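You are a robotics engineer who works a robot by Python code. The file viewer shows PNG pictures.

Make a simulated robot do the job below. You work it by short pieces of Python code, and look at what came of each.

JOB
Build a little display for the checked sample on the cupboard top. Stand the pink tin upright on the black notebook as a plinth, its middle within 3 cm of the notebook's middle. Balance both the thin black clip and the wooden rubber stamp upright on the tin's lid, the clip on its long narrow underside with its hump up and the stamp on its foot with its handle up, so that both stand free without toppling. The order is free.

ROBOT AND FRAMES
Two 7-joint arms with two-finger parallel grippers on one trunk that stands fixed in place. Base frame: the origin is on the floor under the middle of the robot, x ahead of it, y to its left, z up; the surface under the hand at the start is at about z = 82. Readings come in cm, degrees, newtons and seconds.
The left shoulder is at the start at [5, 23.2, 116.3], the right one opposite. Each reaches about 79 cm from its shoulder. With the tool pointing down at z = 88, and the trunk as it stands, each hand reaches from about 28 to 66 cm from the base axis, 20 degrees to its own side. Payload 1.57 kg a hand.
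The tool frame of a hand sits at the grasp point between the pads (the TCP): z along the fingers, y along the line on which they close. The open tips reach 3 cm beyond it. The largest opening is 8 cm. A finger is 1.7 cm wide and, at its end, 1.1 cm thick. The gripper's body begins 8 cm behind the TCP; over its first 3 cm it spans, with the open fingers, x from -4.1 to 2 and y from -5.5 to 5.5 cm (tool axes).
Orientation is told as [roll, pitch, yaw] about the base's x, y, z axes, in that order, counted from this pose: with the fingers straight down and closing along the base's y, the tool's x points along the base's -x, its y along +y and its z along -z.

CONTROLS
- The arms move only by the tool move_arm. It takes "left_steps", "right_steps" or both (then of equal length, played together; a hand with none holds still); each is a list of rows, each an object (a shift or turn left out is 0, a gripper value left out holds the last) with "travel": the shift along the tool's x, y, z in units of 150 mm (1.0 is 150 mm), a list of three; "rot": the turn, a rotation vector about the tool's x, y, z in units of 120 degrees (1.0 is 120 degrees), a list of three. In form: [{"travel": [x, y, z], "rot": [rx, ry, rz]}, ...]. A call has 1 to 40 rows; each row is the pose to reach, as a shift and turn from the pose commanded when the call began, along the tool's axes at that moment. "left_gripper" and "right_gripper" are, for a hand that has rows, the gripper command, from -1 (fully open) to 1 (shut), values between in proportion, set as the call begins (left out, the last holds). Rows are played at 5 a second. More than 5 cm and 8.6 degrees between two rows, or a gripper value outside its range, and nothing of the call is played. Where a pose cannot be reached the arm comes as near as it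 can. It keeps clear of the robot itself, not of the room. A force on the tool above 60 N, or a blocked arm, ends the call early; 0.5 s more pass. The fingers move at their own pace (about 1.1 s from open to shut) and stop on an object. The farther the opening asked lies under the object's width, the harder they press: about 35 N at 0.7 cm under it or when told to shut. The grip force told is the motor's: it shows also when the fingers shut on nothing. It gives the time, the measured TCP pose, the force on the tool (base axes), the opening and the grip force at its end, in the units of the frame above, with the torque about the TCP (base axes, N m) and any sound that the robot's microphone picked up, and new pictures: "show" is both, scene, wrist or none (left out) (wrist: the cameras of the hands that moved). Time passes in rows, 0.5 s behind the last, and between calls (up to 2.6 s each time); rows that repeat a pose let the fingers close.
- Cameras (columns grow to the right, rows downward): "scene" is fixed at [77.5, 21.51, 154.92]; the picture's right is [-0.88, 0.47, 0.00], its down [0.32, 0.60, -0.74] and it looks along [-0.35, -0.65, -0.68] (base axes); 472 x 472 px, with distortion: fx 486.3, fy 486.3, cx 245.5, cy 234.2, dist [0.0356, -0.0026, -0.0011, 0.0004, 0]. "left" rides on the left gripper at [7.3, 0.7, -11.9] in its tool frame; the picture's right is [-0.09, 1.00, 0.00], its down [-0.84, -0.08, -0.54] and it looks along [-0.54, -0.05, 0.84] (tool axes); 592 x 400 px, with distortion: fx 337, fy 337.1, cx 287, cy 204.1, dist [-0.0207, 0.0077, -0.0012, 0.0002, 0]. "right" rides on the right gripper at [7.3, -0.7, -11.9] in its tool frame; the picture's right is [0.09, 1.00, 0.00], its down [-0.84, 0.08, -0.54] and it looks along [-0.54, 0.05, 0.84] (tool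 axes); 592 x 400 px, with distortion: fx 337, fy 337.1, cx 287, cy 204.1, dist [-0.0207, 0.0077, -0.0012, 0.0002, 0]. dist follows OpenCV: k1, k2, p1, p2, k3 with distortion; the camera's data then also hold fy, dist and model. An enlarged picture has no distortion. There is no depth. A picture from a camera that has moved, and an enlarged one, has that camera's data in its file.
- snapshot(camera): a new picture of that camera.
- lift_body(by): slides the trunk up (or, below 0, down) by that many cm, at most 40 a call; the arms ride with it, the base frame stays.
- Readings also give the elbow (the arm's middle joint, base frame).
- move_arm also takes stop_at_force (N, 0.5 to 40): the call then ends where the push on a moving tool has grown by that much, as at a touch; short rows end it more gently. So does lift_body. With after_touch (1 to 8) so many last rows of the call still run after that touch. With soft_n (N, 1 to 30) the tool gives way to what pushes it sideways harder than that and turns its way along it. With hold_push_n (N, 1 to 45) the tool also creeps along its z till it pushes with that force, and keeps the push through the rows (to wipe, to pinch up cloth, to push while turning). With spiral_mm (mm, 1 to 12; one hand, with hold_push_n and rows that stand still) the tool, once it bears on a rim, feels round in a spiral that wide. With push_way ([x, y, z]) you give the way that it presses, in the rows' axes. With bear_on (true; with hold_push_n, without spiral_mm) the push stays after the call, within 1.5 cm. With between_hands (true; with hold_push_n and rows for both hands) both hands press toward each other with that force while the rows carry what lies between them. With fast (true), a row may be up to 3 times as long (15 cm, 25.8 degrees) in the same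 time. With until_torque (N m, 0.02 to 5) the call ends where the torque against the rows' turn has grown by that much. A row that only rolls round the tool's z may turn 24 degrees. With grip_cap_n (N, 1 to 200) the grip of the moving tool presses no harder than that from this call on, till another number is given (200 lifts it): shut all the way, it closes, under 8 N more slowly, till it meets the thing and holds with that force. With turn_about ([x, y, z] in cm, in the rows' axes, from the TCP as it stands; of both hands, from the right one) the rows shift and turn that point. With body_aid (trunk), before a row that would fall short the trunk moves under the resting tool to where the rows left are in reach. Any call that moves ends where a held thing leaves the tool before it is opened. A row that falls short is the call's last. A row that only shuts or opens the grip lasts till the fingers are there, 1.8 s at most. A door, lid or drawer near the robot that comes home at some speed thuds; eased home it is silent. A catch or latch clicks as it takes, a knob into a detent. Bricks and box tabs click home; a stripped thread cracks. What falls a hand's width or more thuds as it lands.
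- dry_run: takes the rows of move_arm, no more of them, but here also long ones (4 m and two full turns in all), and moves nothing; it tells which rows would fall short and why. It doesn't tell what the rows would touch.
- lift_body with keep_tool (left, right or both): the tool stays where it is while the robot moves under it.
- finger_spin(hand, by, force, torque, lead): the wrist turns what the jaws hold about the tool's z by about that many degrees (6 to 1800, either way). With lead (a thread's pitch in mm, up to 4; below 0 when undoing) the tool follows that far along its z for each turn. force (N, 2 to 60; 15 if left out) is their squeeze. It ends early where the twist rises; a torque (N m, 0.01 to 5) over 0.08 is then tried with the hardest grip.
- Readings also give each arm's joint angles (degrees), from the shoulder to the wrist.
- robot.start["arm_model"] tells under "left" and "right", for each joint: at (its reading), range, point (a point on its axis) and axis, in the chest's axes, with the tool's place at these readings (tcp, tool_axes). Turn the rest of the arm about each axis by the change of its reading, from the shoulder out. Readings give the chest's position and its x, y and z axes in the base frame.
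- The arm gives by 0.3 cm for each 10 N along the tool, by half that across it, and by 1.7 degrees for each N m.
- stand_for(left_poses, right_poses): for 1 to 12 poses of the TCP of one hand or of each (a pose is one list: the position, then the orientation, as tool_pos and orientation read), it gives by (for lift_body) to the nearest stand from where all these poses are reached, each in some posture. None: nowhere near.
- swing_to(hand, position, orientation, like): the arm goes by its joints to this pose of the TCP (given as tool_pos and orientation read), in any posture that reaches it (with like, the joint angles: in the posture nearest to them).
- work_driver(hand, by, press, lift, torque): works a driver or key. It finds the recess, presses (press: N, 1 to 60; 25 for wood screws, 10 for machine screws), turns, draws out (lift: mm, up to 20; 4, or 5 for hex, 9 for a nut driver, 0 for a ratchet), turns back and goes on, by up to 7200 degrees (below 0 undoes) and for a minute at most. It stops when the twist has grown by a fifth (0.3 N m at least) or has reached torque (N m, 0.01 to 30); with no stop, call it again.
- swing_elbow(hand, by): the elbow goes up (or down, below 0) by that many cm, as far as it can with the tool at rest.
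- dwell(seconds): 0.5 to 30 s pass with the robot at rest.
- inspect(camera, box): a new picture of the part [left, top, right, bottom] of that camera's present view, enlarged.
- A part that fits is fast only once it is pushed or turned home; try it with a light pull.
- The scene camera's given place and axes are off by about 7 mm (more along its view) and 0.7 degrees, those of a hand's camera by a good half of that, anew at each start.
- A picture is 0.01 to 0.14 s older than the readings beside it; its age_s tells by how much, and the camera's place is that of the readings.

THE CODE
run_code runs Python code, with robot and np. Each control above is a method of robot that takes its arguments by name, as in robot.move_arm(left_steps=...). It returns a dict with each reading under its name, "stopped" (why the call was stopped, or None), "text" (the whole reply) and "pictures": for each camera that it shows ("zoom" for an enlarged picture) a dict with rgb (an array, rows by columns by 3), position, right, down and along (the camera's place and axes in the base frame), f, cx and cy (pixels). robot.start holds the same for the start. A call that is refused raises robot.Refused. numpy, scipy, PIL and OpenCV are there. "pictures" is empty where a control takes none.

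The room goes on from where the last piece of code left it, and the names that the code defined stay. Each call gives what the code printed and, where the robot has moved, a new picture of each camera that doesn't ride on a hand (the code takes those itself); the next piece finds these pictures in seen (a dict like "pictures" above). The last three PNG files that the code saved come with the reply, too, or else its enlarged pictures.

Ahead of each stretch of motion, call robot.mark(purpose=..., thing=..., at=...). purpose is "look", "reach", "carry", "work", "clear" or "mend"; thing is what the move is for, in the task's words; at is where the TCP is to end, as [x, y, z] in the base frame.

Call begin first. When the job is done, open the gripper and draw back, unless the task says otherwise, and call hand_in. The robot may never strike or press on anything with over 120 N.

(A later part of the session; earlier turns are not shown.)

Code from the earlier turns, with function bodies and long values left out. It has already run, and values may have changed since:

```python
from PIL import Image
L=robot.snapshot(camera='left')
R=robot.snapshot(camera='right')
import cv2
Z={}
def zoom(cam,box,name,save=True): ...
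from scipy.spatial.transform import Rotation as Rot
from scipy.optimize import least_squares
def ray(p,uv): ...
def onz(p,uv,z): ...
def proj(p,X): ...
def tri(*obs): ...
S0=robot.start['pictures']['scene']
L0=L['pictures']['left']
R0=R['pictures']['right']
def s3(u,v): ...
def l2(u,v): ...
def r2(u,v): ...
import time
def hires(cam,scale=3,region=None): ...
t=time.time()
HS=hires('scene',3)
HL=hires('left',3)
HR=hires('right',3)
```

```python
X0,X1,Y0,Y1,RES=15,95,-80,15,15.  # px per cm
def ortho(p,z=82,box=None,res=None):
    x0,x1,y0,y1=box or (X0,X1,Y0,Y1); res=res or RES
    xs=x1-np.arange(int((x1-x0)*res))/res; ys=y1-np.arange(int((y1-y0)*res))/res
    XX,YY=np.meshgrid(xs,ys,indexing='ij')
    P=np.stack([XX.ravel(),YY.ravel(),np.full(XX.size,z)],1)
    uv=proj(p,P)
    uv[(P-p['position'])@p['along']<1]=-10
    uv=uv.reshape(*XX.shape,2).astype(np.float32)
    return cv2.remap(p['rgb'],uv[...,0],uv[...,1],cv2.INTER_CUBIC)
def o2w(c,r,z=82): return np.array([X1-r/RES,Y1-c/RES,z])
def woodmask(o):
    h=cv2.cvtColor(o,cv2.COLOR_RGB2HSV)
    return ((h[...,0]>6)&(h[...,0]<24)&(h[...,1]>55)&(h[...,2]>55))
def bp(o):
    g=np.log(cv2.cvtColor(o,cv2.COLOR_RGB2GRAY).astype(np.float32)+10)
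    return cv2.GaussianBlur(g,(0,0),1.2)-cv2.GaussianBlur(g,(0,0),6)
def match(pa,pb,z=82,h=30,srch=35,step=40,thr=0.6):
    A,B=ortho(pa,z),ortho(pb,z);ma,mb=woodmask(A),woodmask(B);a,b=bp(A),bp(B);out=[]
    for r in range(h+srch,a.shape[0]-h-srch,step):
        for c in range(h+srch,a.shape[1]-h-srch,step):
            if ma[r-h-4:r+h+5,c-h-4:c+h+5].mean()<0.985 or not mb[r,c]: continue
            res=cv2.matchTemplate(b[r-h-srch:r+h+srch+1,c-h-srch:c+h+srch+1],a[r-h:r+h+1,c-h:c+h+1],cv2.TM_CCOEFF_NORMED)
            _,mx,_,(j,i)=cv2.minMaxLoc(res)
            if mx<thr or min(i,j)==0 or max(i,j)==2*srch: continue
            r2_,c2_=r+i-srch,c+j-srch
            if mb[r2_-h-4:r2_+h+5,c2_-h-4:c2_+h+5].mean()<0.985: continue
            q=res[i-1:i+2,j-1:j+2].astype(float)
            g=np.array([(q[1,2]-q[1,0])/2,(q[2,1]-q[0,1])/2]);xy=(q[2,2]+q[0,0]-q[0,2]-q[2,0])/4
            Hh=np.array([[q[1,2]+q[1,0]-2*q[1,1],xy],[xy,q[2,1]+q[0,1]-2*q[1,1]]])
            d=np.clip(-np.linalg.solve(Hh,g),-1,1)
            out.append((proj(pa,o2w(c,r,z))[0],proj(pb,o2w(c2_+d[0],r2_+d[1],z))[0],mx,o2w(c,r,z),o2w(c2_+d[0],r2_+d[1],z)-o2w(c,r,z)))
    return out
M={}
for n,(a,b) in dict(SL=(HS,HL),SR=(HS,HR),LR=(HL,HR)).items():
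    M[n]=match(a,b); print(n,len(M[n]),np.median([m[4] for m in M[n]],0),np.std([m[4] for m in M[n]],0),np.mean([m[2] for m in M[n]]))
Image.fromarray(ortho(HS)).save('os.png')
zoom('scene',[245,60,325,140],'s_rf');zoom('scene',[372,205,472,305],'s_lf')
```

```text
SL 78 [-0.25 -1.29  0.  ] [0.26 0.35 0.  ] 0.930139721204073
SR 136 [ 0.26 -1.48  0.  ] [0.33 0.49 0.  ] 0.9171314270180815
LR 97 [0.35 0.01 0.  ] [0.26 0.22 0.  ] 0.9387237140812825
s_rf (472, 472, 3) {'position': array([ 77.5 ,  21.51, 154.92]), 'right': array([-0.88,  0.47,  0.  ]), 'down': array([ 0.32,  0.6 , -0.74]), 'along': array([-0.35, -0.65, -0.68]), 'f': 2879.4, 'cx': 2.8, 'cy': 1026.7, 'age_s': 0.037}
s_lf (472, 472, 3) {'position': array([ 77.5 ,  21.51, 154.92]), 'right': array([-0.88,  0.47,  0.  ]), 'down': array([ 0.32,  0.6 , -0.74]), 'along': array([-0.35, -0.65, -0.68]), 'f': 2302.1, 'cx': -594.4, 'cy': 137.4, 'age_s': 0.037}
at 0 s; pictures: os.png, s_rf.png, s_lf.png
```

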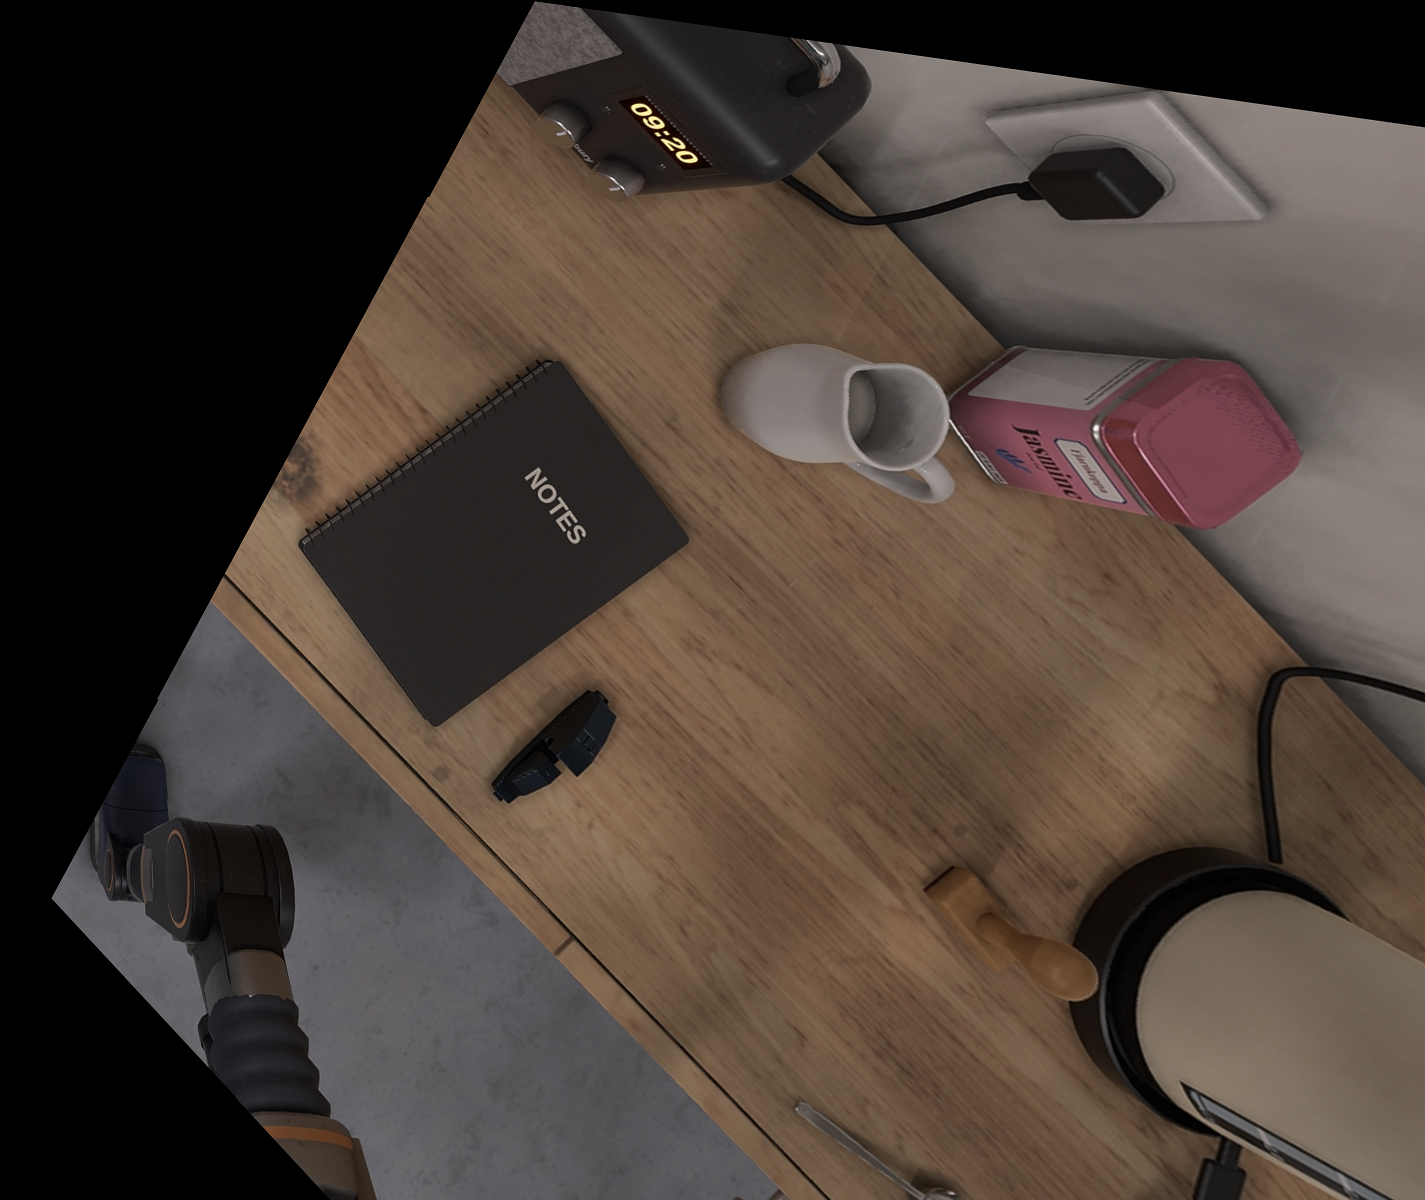

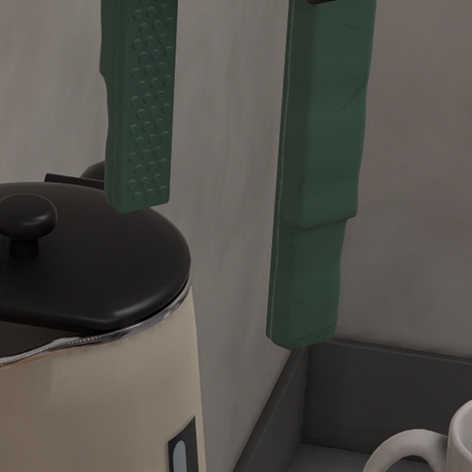

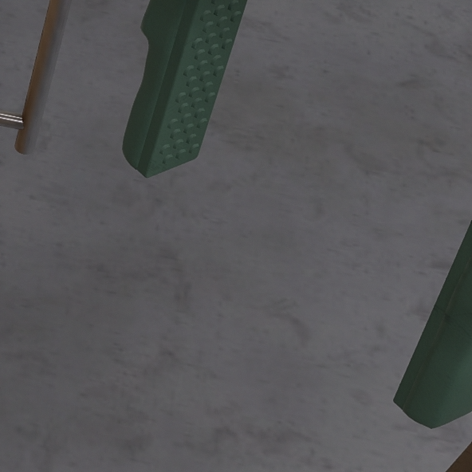

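```python
R_0=np.diag([-1.,1,-1])
def Rof(o): return Rot.from_euler('xyz',o,degrees=True).as_matrix()@R_0
def ori(Rm): return Rot.from_matrix(Rm@R_0).as_euler('xyz',degrees=True)
def pose(r,h): return np.array(r[h+'_tool_pos'],float),Rof(r[h+'_orientation'])
def corr(p,d):
    C=np.stack([p['right'],p['down'],p['along']],1); u,_,vt=np.linalg.svd(C);C=u@vt
    C2=C@Rot.from_rotvec(np.radians(d[3:])).as_matrix()
    q=dict(p);q.update(position=np.array(p['position'])+C@d[:3],right=C2[:,0],down=C2[:,1],along=C2[:,2]);return q
for k in Z: Z[k]['cam']={'s':'scene','l':'left','r':'right'}[k[0]]
PL,PR=pose(robot.start,'left'),pose(robot.start,'right')
FT=[(Z['s_rf'],PR,-1,-4,(122,212)),(Z['s_rf'],PR,1,-4,(168,202)),(Z['s_rf'],PR,-1,4,(267,335)),
(Z['s_lf'],PL,-1,-4,(147,177)),(Z['s_lf'],PL,1,-4,(198,157)),(Z['s_lf'],PL,-1,4,(394,402)),
(HL,PL,1,-4,(586,487)),(HL,PL,-1,-4,(609,571)),(HL,PL,1,4,(1096,446)),(HL,PL,-1,4,(1091,535)),
(HR,PR,1,-4,(625,443)),(HR,PR,-1,-4,(629,530)),(HR,PR,1,4,(1118,483)),(HR,PR,-1,4,(1098,567))]
PAIRS=[(HS,HL,M['SL']),(HS,HR,M['SR']),(HL,HR,M['LR'])]
PTS=[[(HL,(1394,351)),(HR,(1577,490))],
     [(Z['s_clip'],(180,186)),(Z['l_clip'],(252,265)),(Z['r_clip'],(266,254))]]
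def onz_many(p,uv,z):
    d=((uv[:,0:1]-p['cx'])/p['f'])*p['right']+((uv[:,1:2]-p['cy'])/p['f'])*p['down']+p['along']
    return p['position']+d*(z-p['position'][2])/d[:,2:3]
IDX={'scene':0,'left':6,'right':12}
def resid(x,split=False):
    c=lambda p:corr(p,x[IDX[p['cam']]:IDX[p['cam']]+6])
    z,a,b,w=x[18:22];r1=[];r2_=[];r3=[]
    for pa,pb,m in PAIRS:
        A=onz_many(c(pa),np.array([k[0] for k in m]),z);B=onz_many(c(pb),np.array([k[1] for k in m]),z)
        r1.append((A-B)[:,:2].ravel()/0.04)
    for p,(t,Rm),sx,y,uv in FT:
        X=t+Rm@np.array([sx*a,y+np.sign(y)*w,b]);o,d=ray(c(p),uv);v=X-o;r2_.append((v-d*(v@d))/0.05)
    for ob in PTS[1:]:
        X,e=tri(*[(c(p),uv) for p,uv in ob]);r3.append(e/0.08)
    pr=np.r_[x[:6]/[.5,.5,.9,.5,.5,.5],x[6:12]/[.3,.3,.4,.3,.3,.3],x[12:18]/[.3,.3,.4,.3,.3,.3],(z-82)/.6,(a-.8)/.1,(b-3)/.1,w/.05]
    if split: return r1,r2_,r3
    return np.concatenate(r1+r2_+r3+[pr])
x0=np.r_[np.zeros(18),82,.8,3,0]
sol=least_squares(resid,x0,loss='soft_l1');CAL=sol.x
print(CAL[:6],CAL[6:12],CAL[12:18],CAL[18:])
print(np.sqrt(np.diag(np.linalg.inv(sol.jac.T@sol.jac))))
a,b,c_=resid(CAL,True);print([np.median(abs(k))*.04 for k in a]);print(np.array(b)*.05);print(c_)
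def C(p): return corr(p,CAL[IDX[p['cam']]:IDX[p['cam']]+6])
```

```text
[ 0.3  -0.12  0.43  0.42 -0.61 -0.8 ] [ 0.4  -0.41 -0.01 -0.36 -0.12 -0.33] [-0.08 -0.1  -0.5   0.06  0.12  0.24] [81.9   0.8   2.99  0.09]
[0.07 0.08 0.1  0.02 0.05 0.04 0.03 0.06 0.09 0.03 0.04 0.04 0.03 0.06 0.09 0.03 0.04 0.04 0.1  0.02 0.09 0.02]
[np.float64(0.007421644447578757), np.float64(0.008008149714356705), np.float64(0.00766336632614717)]
[[ 0.02 -0.02  0.01]
 [-0.03 -0.01  0.04]
 [ 0.02 -0.02  0.02]
 [ 0.01  0.01 -0.02]
 [ 0.03 -0.01 -0.02]
 [-0.01 -0.01  0.01]
 [-0.    0.03 -0.01]
 [-0.    0.02 -0.01]
 [-0.01 -0.   -0.01]
 [-0.02  0.02 -0.01]
 [-0.01  0.   -0.  ]
 [-0.01 -0.01 -0.01]
 [ 0.02  0.    0.01]
 [-0.01 -0.01 -0.01]]
[array([0.03, 0.32, 0.33])]
at 0 s; pictures: none, as the robot has not moved
```

```python
ZT=CAL[18]
def T(*ob): return tri(*[(C(Z[p] if isinstance(p,str) else p),uv) for p,uv in ob])
print('nb A',T((HS,(598,971)),(HL,(374,566)),(HR,(1029,605))))
print('nb B',T((HS,(921,1102)),(HL,(624,311)),(HR,(1395,424))))
print('nb C',T((HS,(820,1337)),(HL,(835,521)),(HR,(1469,630))))
print('nb D',T((HS,(463,1170)),(HL,(585,723)),(HR,(1134,775))))
print('logo',T(('s_tin',(329,316)),('r_tin',(357,124)),('l_tin',(173,114))))
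print('ball',T(('s_stamp',(242,168)),('r_stamp',(252,185))))
print('clip btn',T(('s_clip',(180,186)),('l_clip',(252,265)),('r_clip',(266,254))))
print('clip tab',T(('s_clip',(384,284)),('l_clip',(375,84)),('r_clip',(422,107))))
print('hump c1',T(('s_clip',(255,178)),('l_clip',(256,196)),('r_clip',(311,194))))
print('hump c2',T(('s_clip',(241,225)),('l_clip',(310,234)),('r_clip',(337,236))))
print('hump e1',T(('s_clip',(102,167)),('l_clip',(206,300)),('r_clip',(178,273))))
print('hump e2',T(('s_clip',(88,214)),('l_clip',(251,331)),('r_clip',(200,304))))
print('base e1',T(('s_clip',(385,261)),('l_clip',(352,76)),('r_clip',(409,98))))
print('base e2',T(('s_clip',(375,297)),('l_clip',(393,105)),('r_clip',(429,127))))
print('tab2',T(('s_clip',(79,205)),('r_clip',(169,284))))
for uv in [(610,402),(480,577),(205,945),(140,1037)]: print('back edge',onz(C(HS),uv,ZT))
print('jug rim',T((HS,(395,876)),(HR,(922,837))))
print('kettle spout',T((HS,(722,368)),(HR,(150,184))))
def big(name,k=3,gamma=1):
    im=Z[name]['rgb']; im=(255*(im/255.)**gamma).astype(np.uint8)
    return cv2.resize(im,None,fx=k,fy=k,interpolation=cv2.INTER_CUBIC)
ims=[]
for z in (91,91.5,92):
    ims.append(np.hstack([ortho(C(Z[n]),z,(61,74,-61,-48),35) for n in ('s_tin','r_tin','l_tin')]))
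Image.fromarray(np.vstack(ims)).save('t.png')
```

```text
nb A (array([ 59.11, -31.16,  83.04]), array([0.05, 0.09, 0.13]))
nb B (array([ 46.59, -14.51,  82.97]), array([0.01, 0.02, 0.02]))
nb C (array([58.39, -5.59, 83.15]), array([0.13, 0.12, 0.07]))
nb D (array([ 70.96, -22.21,  83.14]), array([0.03, 0.07, 0.05]))
logo (array([ 65.21, -50.56,  84.87]), array([0.01, 0.01, 0.02]))
ball (array([ 34.36, -51.01,  87.97]), array([0.01, 0.01]))
clip btn (array([ 46.4 , -23.87,  84.6 ]), array([0.  , 0.03, 0.03]))
clip tab (array([ 41.76, -19.25,  82.36]), array([0.02, 0.01, 0.01]))
hump c1 (array([ 44.25, -23.02,  84.67]), array([0.01, 0.02, 0.01]))
hump c2 (array([ 45.55, -21.72,  84.67]), array([0.02, 0.02, 0.03]))
hump e1 (array([ 47.71, -26.26,  83.57]), array([0.02, 0.04, 0.03]))
hump e2 (array([ 48.89, -25.12,  83.35]), array([0.08, 0.08, 0.01]))
base e1 (array([ 41.42, -19.84,  82.57]), array([0.04, 0.03, 0.04]))
base e2 (array([ 42.37, -18.85,  82.52]), array([0.05, 0.06, 0.03]))
tab2 (array([ 48.62, -26.05,  82.44]), array([0.01, 0.01]))
back edge [ 30.93 -93.97  81.9 ]
back edge [ 51.58 -73.36  81.9 ]
back edge [ 79.99 -45.16  81.9 ]
back edge [ 84.92 -39.97  81.9 ]
jug rim (array([ 68.94, -36.43,  91.61]), array([0.06, 0.06]))
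kettle spout (array([ 35.66, -61.05, 103.32]), array([0.22, 0.22]))
at 0 s; pictures: t.png
```

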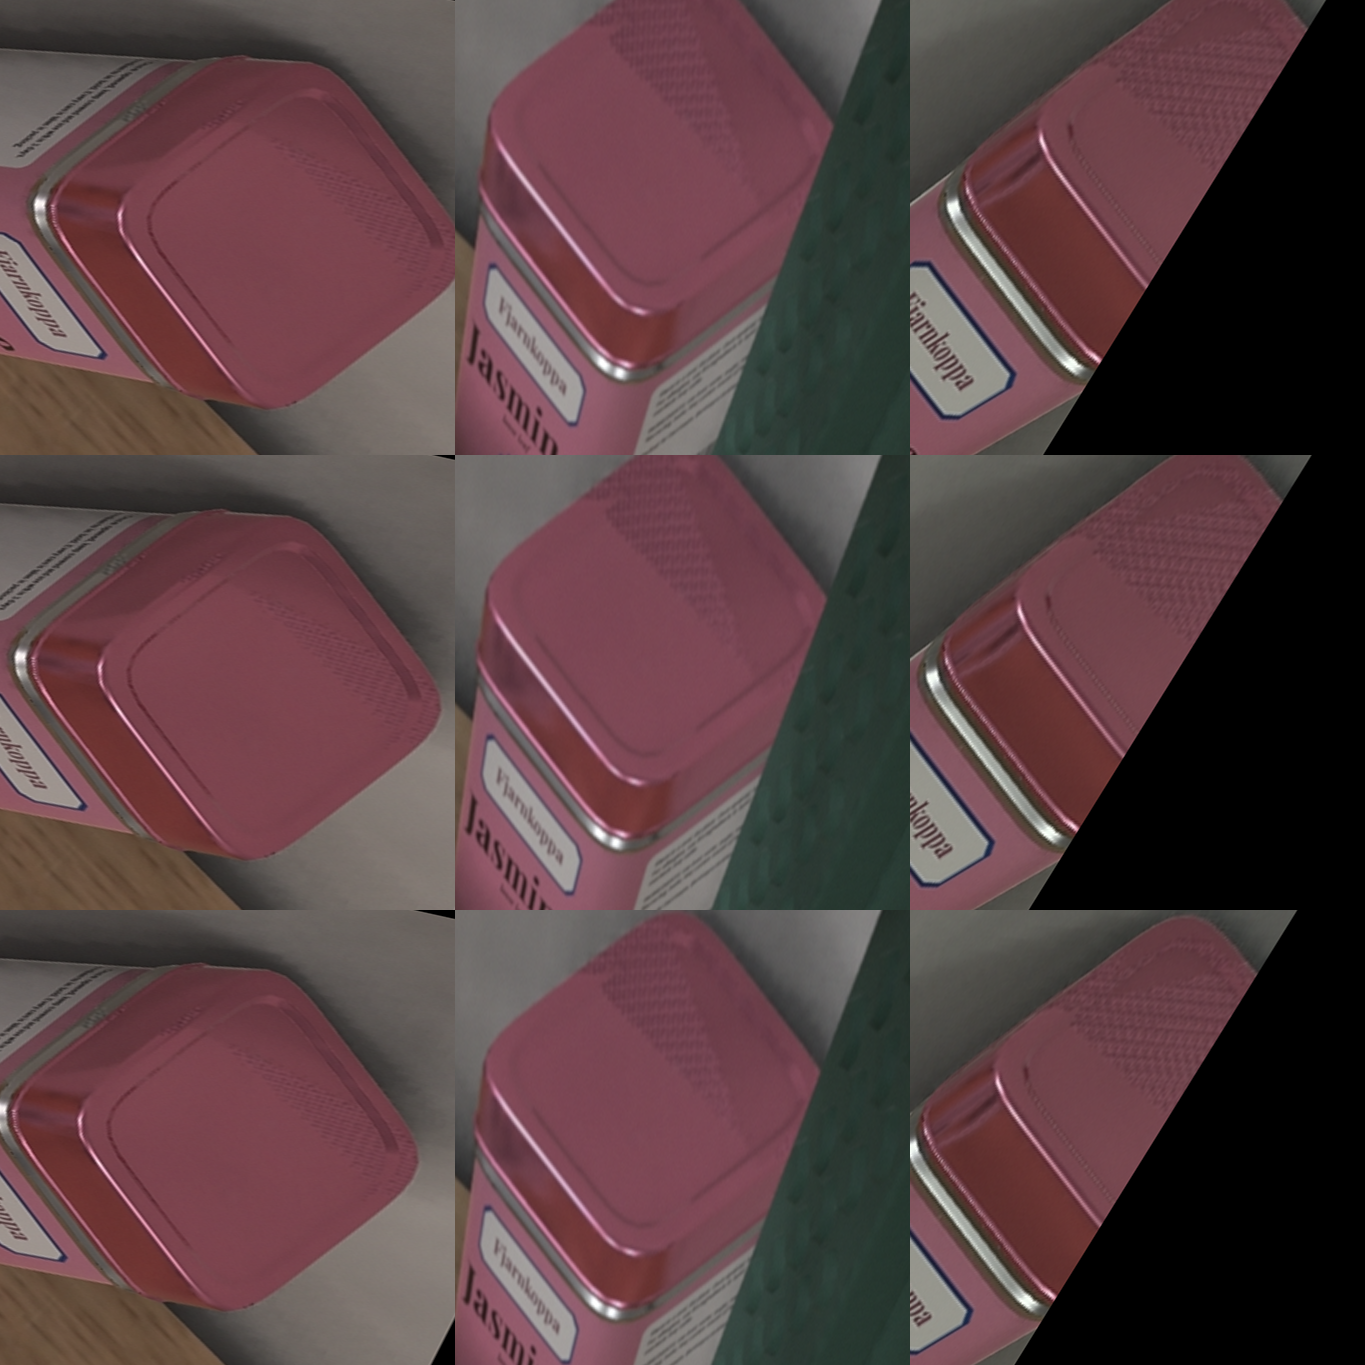

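```python
ims=[]
for z in (93,93.25,93.5):
    ims.append(np.hstack([ortho(C(Z[n]),z,(62,73,-59,-48),40) for n in ('s_tin','r_tin','l_tin')]))
Image.fromarray(np.vstack(ims)).save('t.png')
Image.fromarray(big('s_tin',3,.75)).save('t2.png')
Image.fromarray(big('r_tin',3,.75)).save('t3.png')
```

```text
at 0 s; pictures: t.png, t2.png, t3.png
```

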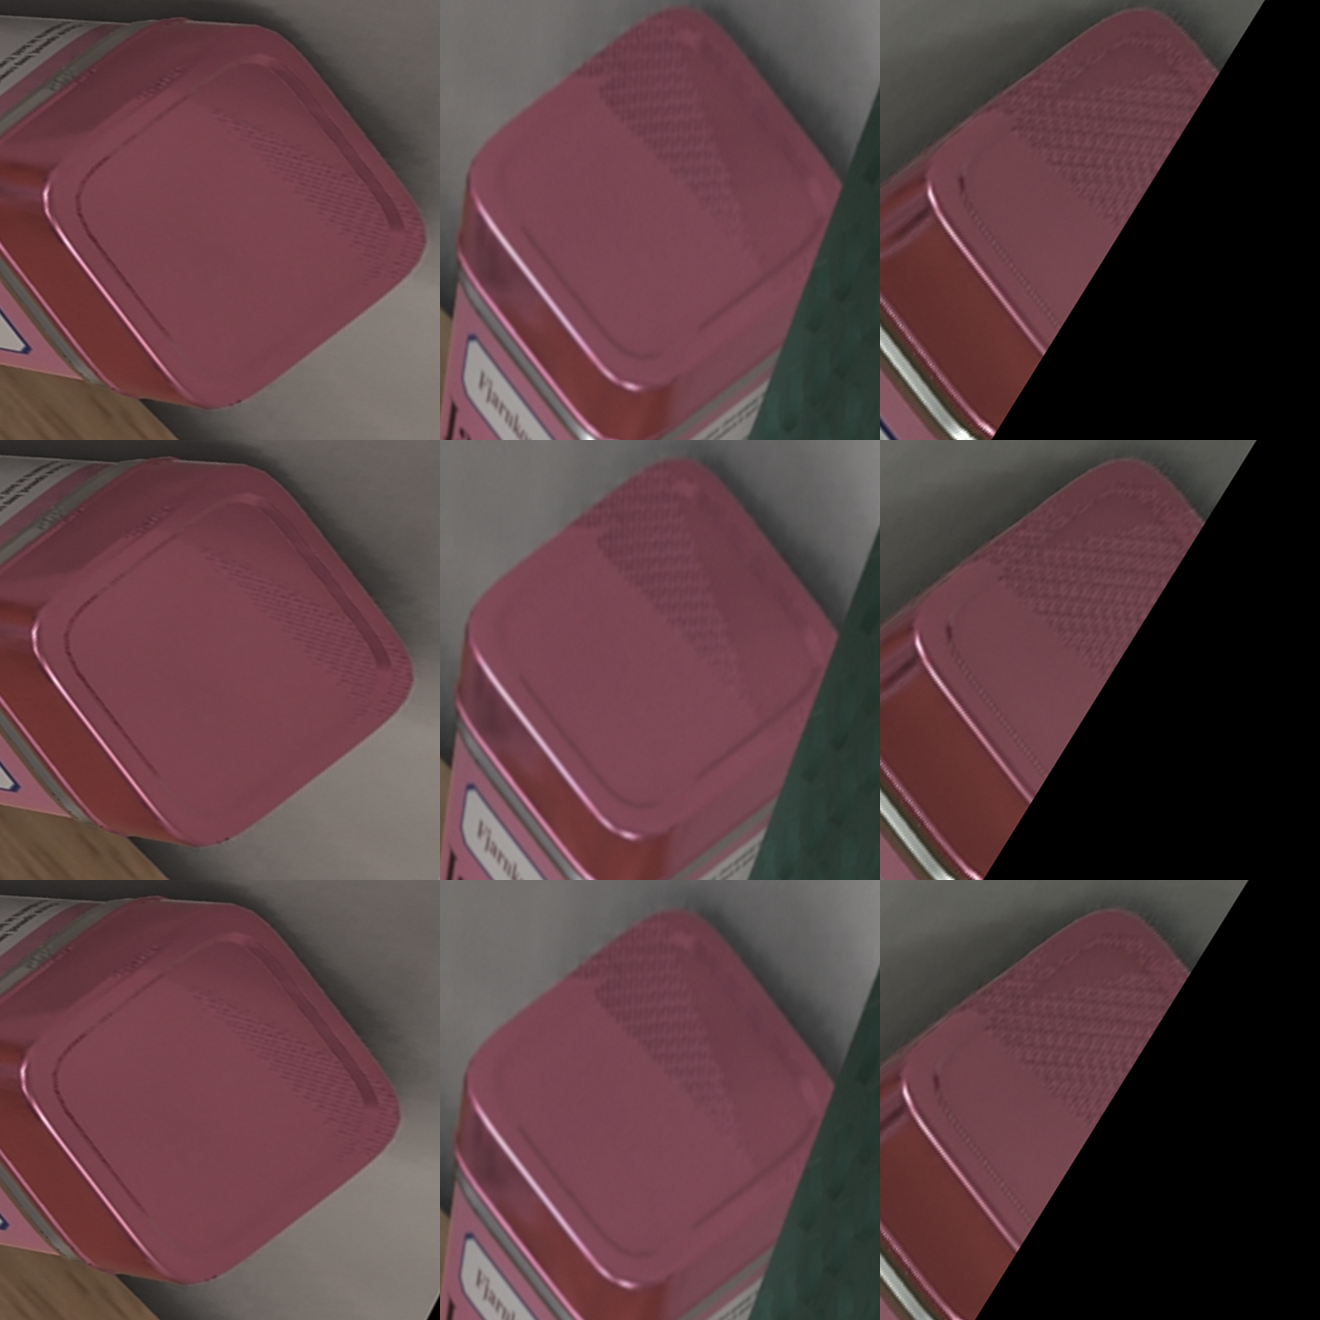

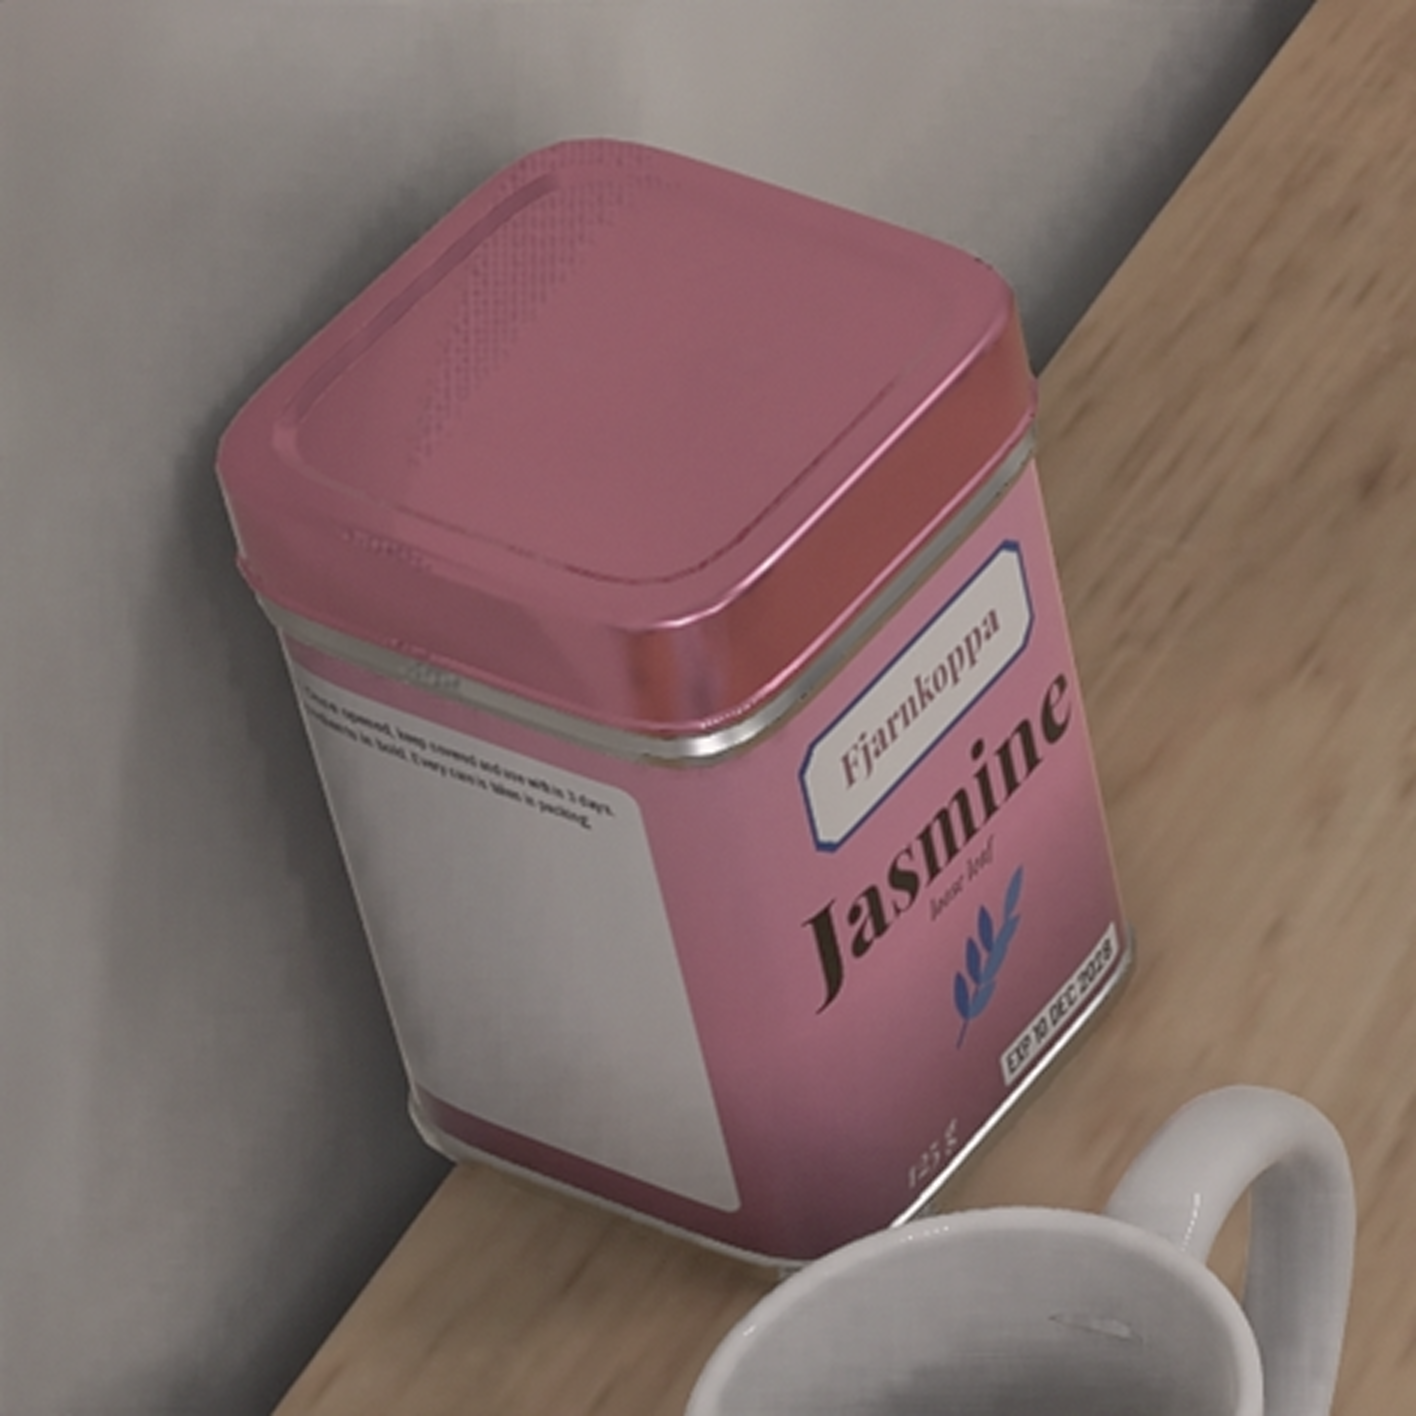

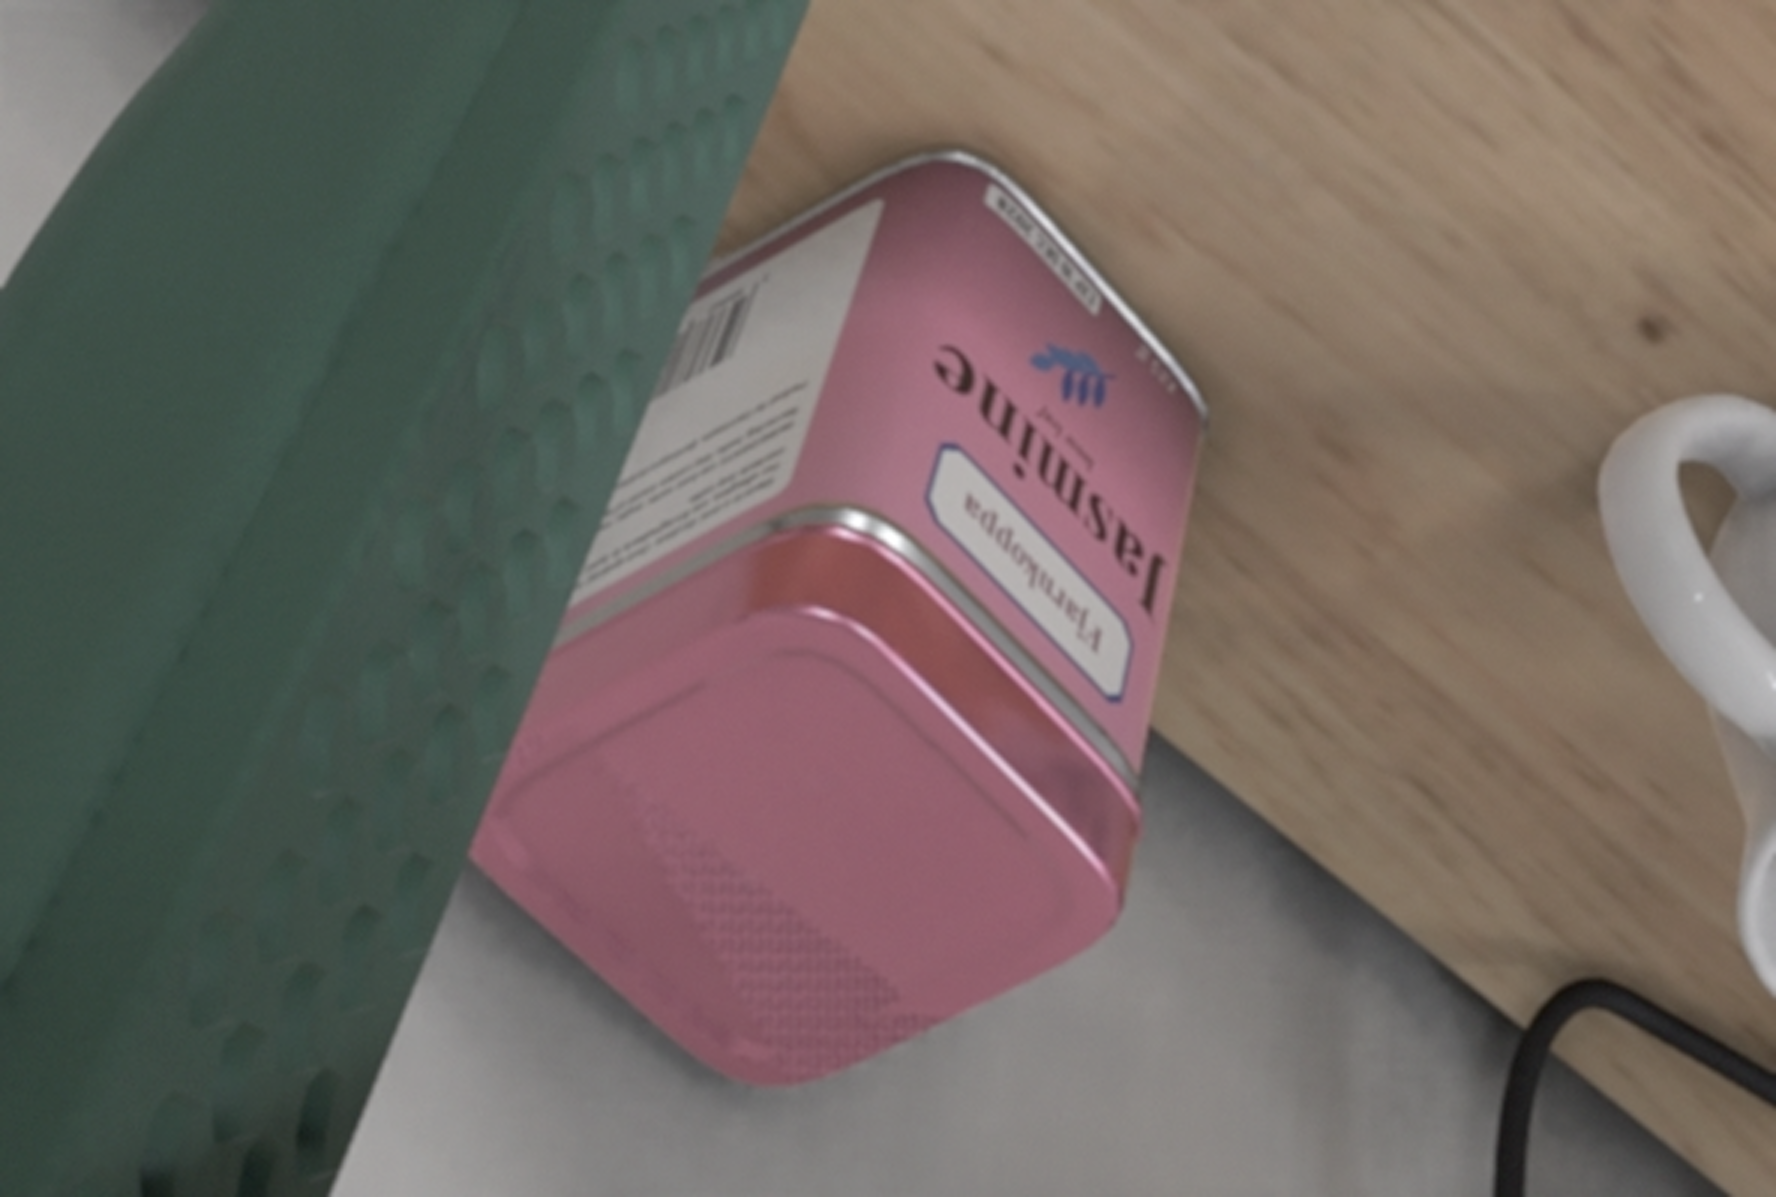

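```python
def sd(P,cx,cy,yaw,a,b,r):
    t=np.radians(yaw);u=np.array([np.cos(t),np.sin(t)]);v=np.array([-np.sin(t),np.cos(t)])
    q=np.array(P)[...,:2]-[cx,cy];q=np.abs(np.stack([q@u,q@v],-1))-[a-r,b-r]
    return np.linalg.norm(np.maximum(q,0),axis=-1)+np.minimum(q.max(-1),0)-r
def rr(cx,cy,yaw,a,b,r,z,n=8):
    t=np.radians(yaw);u=np.array([np.cos(t),np.sin(t)]);v=np.array([-np.sin(t),np.cos(t)]);P=[]
    for k,(sx,sy) in enumerate([(1,1),(-1,1),(-1,-1),(1,-1)]):
        for an in np.linspace(k*90,k*90+90,n):
            q=np.array([sx*(a-r)+r*np.cos(np.radians(an)),sy*(b-r)+r*np.sin(np.radians(an))])
            P.append(np.r_[np.array([cx,cy])+q[0]*u+q[1]*v,z])
    return np.array(P)
def draw(p,polys,k=2,gamma=.8,col=(0,255,0)):
    im=(255*(p['rgb']/255.)**gamma).astype(np.uint8);im=cv2.resize(im,None,fx=k,fy=k,interpolation=cv2.INTER_CUBIC)
    for P in polys:
        uv=proj(C(p),P)*k+(k-1)/2
        cv2.polylines(im,[np.round(uv*16).astype(np.int32)],True,col,1,cv2.LINE_AA,4)
    return im
f3=lambda l:[((u-1)/3,(v-1)/3) for u,v in l]
top=[('s_tin',q) for q in f3([(218,455),(235,418),(300,356),(400,263),(500,171),(545,146),(590,139),(640,145),(750,181),(850,215),(950,248),(990,267),(1012,290),(763,580),(853,483),(953,375)])]
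top+=[('r_tin',q) for q in f3([(470,856),(600,962),(720,1065),(775,1087),(830,1073),(950,1013),(1080,950),(1115,922),(902,657),(1002,759),(1102,863)])]
top+=[('l_tin',q) for q in [(10,341),(58,357),(100,324),(120,300)]]
side=[('s_tin',q) for q in f3([(280,630),(410,1085),(1036,470),(1128,925)])]+[('r_tin',q) for q in f3([(1205,440),(1142,765)])]+[('l_tin',(270,142)),('l_tin',(165,255))]
def rt(x):
    r=[sd(onz(C(Z[n]),uv,x[6]),*x[:6]) for n,uv in top]
    for n,uv in side:
        o,d=ray(C(Z[n]),uv);P=o+np.linspace(40,120,4000)[:,None]*d
        r.append(sd(P,*x[:6]).min()+x[7])
    return np.array(r)
s=least_squares(rt,[67.6,-53.6,-52,3.8,3.8,1.3,93.2,.1]);print(s.x,s.fun);TIN=s.x
pl=[rr(*TIN[:6],TIN[6]),rr(*TIN[:6],ZT)]
Image.fromarray(draw(Z['s_tin'],pl)).save('t.png');Image.fromarray(draw(Z['r_tin'],pl)).save('t2.png');Image.fromarray(draw(Z['l_tin'],pl)).save('t3.png')
print('wall plate',T((HS,(428,493)),(HR,(196,592))),T((HS,(408,399)),(HR,(72,708))))
```

```text
[ 67.61 -53.31 -51.97   3.75   3.68   1.3   93.48   0.04] [ 0.06 -0.   -0.02 -0.03 -0.04  0.02  0.01  0.02  0.01 -0.02 -0.03 -0.02  0.06  0.06  0.01 -0.04  0.01 -0.1  -0.1   0.01 -0.05 -0.06 -0.03 -0.01
  0.05  0.01 -0.06  0.18  0.05  0.03 -0.   -0.03  0.01 -0.03 -0.01 -0.02 -0.04  0.06  0.06]
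wall plate (array([ 55.38, -70.6 ,  93.  ]), array([0.05, 0.05])) (array([ 55.64, -70.94, 100.94]), array([0.1, 0.1]))
at 0 s; pictures: t.png, t2.png, t3.png
```

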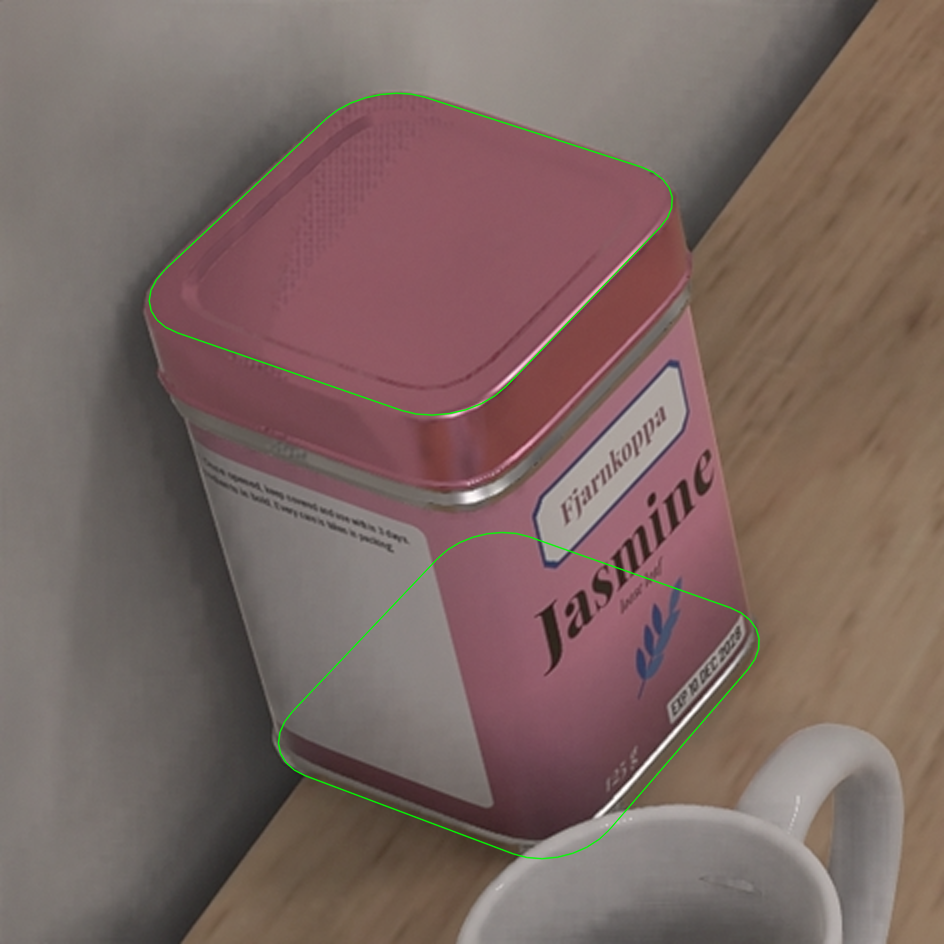

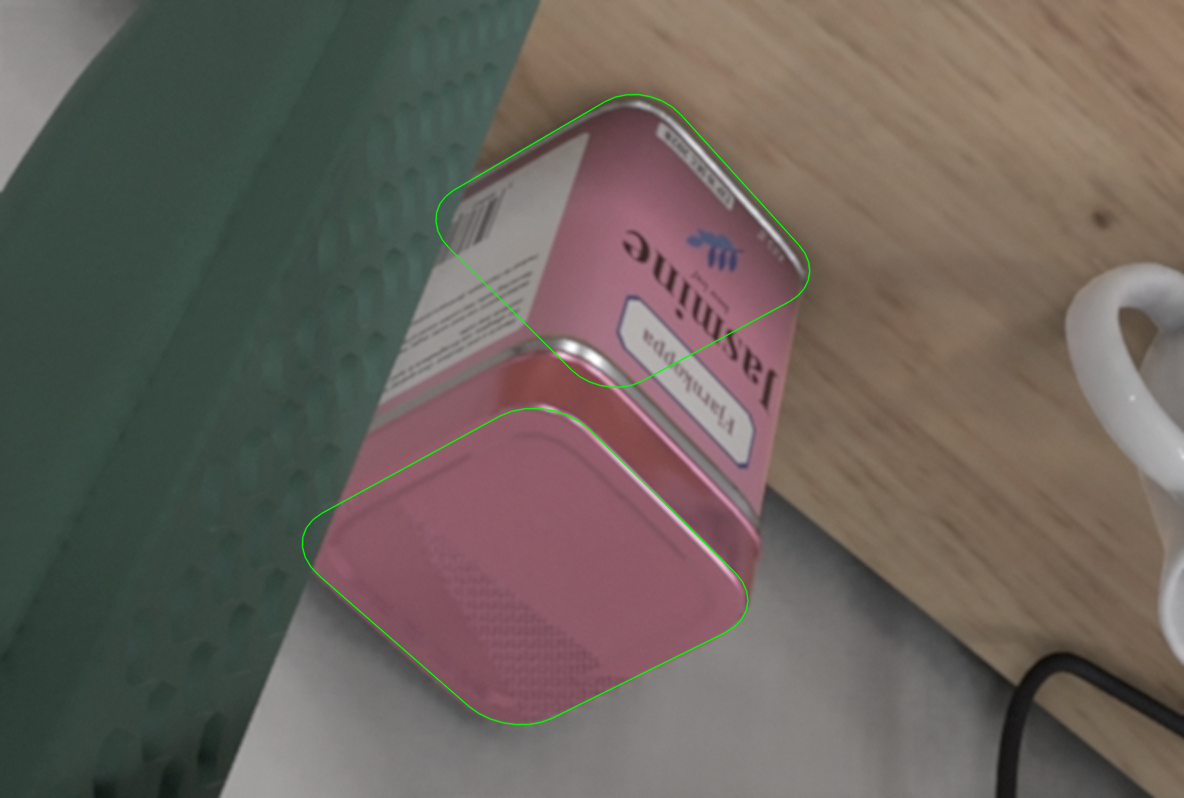

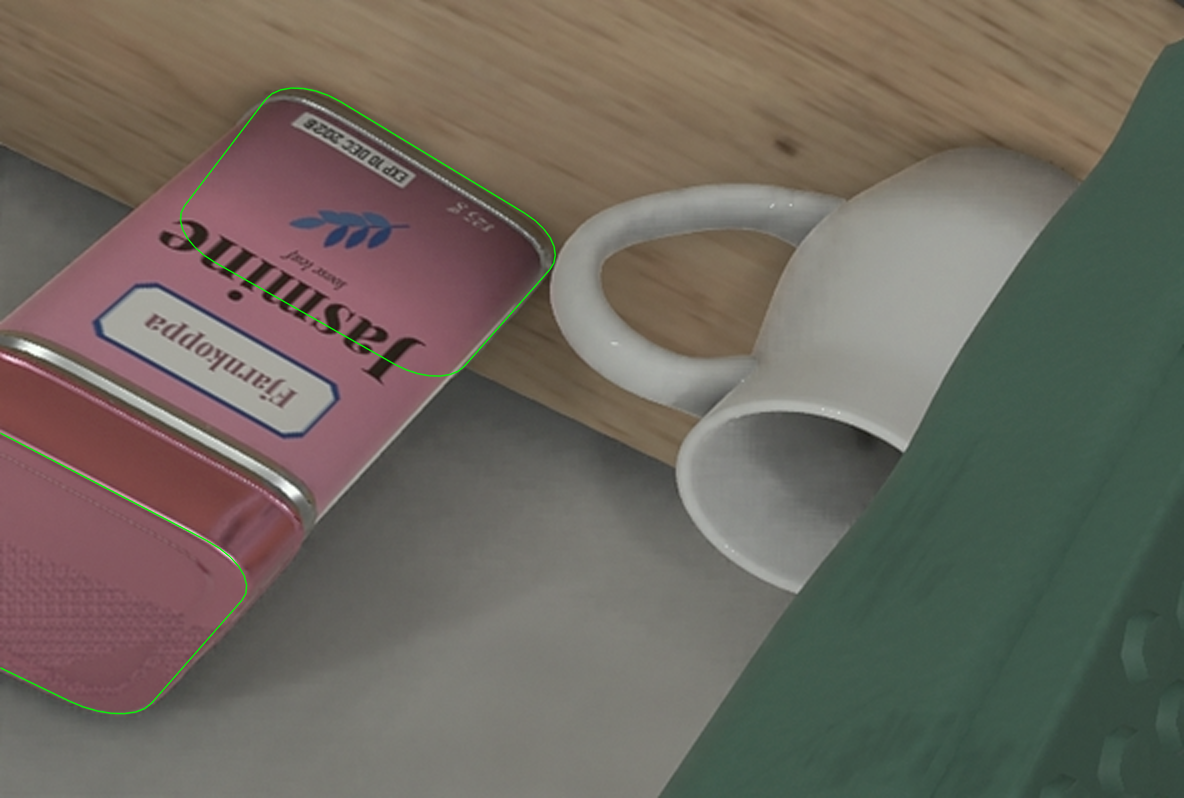

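```python
from scipy.interpolate import CubicSpline, PchipInterpolator
from scipy.spatial.transform import Slerp
def Rt(az,tilt=0):  # tool leaning forward by tilt from straight down, toward azimuth az
    return Rof([0,-tilt,az])
def azt(Rm):
    o=ori(Rm);return o
def mkpath(wps,v=3.2,w=6.5,ease=(True,True),nmin=3):
    P=np.array([p for p,_ in wps],float);E=np.degrees(np.unwrap(np.radians([ori(r) for _,r in wps]),axis=0))
    seg=[max(np.linalg.norm(P[i+1]-P[i])/v,np.degrees(Rot.from_matrix(wps[i][1].T@wps[i+1][1]).magnitude())/w,1e-3) for i in range(len(P)-1)]
    s=np.r_[0,np.cumsum(seg)];fp=PchipInterpolator(s,P);fe=PchipInterpolator(s,E)
    n=nmin
    while True:
        sp=np.ones(n)
        if ease[0]: sp=np.minimum(sp,(np.arange(n)+1)/3.)
        if ease[1]: sp=np.minimum(sp,(n-np.arange(n))/4.)
        if sp.sum()>=s[-1]: break
        n+=1
    ss=np.cumsum(sp)/sp.sum()*s[-1]
    return [(fp(t),Rof(fe(t))) for t in ss]
def rows(base,path):
    t,Rm=base
    return [dict(travel=(Rm.T@(p-t)/15).tolist(),rot=(np.degrees(Rot.from_matrix(Rm.T@r).as_rotvec())/120).tolist()) for p,r in path]
last=robot.start
def cur(): return pose(last,'right')
def go(wps,v=3.2,w=6.5,ease=(True,True),nmin=3,dry=False,hold=0,**kw):
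    global last
    path=mkpath([cur()]+wps,v,w,ease,nmin);path+= [path[-1]]*hold
    rw=rows(cur(),path)
    if dry: print(len(rw),robot.dry_run(right_steps=rw)['text']);return path
    last=robot.move_arm(right_steps=rw,**kw)
    print(len(rw),'rows; stopped:',last['stopped']);print('\n'.join(l for l in last['text'].split('\n') if not l.startswith(('left_','chest axes','trunk')) or l.startswith('left_tool')))
    return last
AM=robot.start['arm_model']['right']
def fk(q,chest=(0,0,116.3)):
    Rm=np.eye(3);t=np.zeros(3);pts=[]
    for i in range(7):
        p=np.array(AM['point'][i]);a=np.array(AM['axis'][i]);pts.append(Rm@p+t+chest)
        Ri=Rot.from_rotvec(a/np.linalg.norm(a)*np.radians(q[i]-AM['at'][i])).as_matrix()
        t=t+Rm@(p-Ri@p);Rm=Rm@Ri
    return Rm@np.array(AM['tcp'])+t+chest,Rm@np.array(AM['tool_axes']).T,pts
RG=np.array(AM['range'])
def ik(p,Rm,q0):
    def f(q):
        t,r,_=fk(q);return np.r_[t-p,np.degrees(Rot.from_matrix(r.T@Rm).as_rotvec())*.5,(q-q0)*.01]
    s=least_squares(f,np.clip(q0,RG[:,0]+.1,RG[:,1]-.1),bounds=(RG[:,0],RG[:,1]));return s.x,np.linalg.norm(s.fun[:6])
def simpath(path,q,every=3):
    for i,(p,r) in enumerate(path):
        q,e=ik(p,r,q)
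        if i%every==0 or i==len(path)-1: k=fk(q)[2];print(i,p,q.round(0),round(e,2),'elb',k[3].round(0),'wr',k[5].round(0))
    return q
def U(az): return np.array([np.cos(np.radians(az)),np.sin(np.radians(az)),0])
UP=np.array([0,0,1.])
tc=np.array([67.65,-53.45,87.8]);Rg=Rt(-52,56);G=tc-.5*U(-52)
pre=G-9.5*Rg[:,2]
print(G,pre)
pa=go([(pre-6*Rg[:,2]+2*UP,Rt(-50,52)),(pre,Rg),(G,Rg)],dry=True)
q=simpath(pa,np.array(AM['at']))
NB=np.array([58.78,-18.37,83.05])
pb=mkpath([(G,Rg),(G+3*UP-2*U(-52),Rg),(np.array([56,-43,94]),Rt(-42,56)),(np.array([55,-29,94]),Rt(-28,56)),(np.array([58.3,-18.2,91]),Rt(-18,56))])
q=simpath(pb,q)
print('jug handle',T((HS,(455,812)),(HR,(835,715))), proj(C(HS),HR['position']))
```

```text
[ 67.34 -53.06  87.8 ] [ 62.49 -46.85  93.11]
19 right hand would fall short: row 14, 15, 16, 17, 18, 19 (row 14: joint 1, 2 at its end (1 is at the shoulder); short by 1.8 cm and 1.0 degrees; another posture of the arm reaches the last pose; with body_aid the robot looks for a place from which the rows are in reach)
0 [ 37.93 -42.61 118.44] [  -9.  125.   23.   89.  -56.   98. -165.] 0.0 elb [ 10. -47. 133.] wr [ 37. -43. 139.]
3 [ 44.31 -42.62 114.17] [ -11.  124.   19.   98.  -68.   75. -141.] 0.01 elb [ 10. -47. 133.] wr [ 38. -40. 134.]
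6 [ 50.58 -42.68 108.77] [ -24.  132.   17.  103.  -89.   57. -106.] 0.01 elb [ 15. -45. 134.] wr [ 41. -36. 126.]
9 [ 56.02 -42.8  102.87] [ -43.  143.   19.   97. -108.   53.  -75.] 0.01 elb [ 23. -40. 133.] wr [ 45. -32. 117.]
12 [ 60.61 -43.8   96.49] [ -64.  147.   28.   83. -122.   58.  -62.] 0.01 elb [ 28. -38. 126.] wr [ 50. -31. 109.]
15 [ 64.82 -49.83  90.22] [ -66.  147.   16.   76. -124.   41.  -57.] 5.1 elb [ 29. -39. 125.] wr [ 50. -38. 106.]
18 [ 67.34 -53.06  87.8 ] [ -66.  147.   11.   72. -123.   34.  -57.] 8.34 elb [ 29. -39. 125.] wr [ 50. -41. 106.]
0 [ 67.05 -52.63  88.84] [ -66.  147.   12.   72. -122.   35.  -58.] 7.47 elb [ 29. -39. 125.] wr [ 50. -40. 106.]
3 [ 61.38 -48.22  92.87] [ -66.  147.   19.   79. -127.   47.  -56.] 0.89 elb [ 29. -39. 125.] wr [ 49. -35. 105.]
6 [ 55.77 -41.44  94.  ] [ -58.  145.   18.  102. -140.   56.  -46.] 0.0 elb [ 27. -40. 128.] wr [ 43. -30. 106.]
9 [ 55.04 -31.63  94.  ] [ -62.  147.   30.  110. -143.   65.  -48.] 0.0 elb [ 28. -38. 127.] wr [ 40. -23. 106.]
12 [ 56.36 -22.51  92.71] [ -66.  147.   39.  112. -146.   64.  -55.] 3.22 elb [ 29. -38. 125.] wr [ 39. -19. 107.]
15 [ 58.3 -18.2  91. ] [ -66.  147.   40.  111. -147.   58.  -57.] 6.51 elb [ 29. -38. 125.] wr [ 40. -19. 107.]
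jug handle (array([ 63.48, -41.9 ,  88.87]), array([0.31, 0.31])) [[976.2    9.85]]
at 0 s; pictures: scene
```

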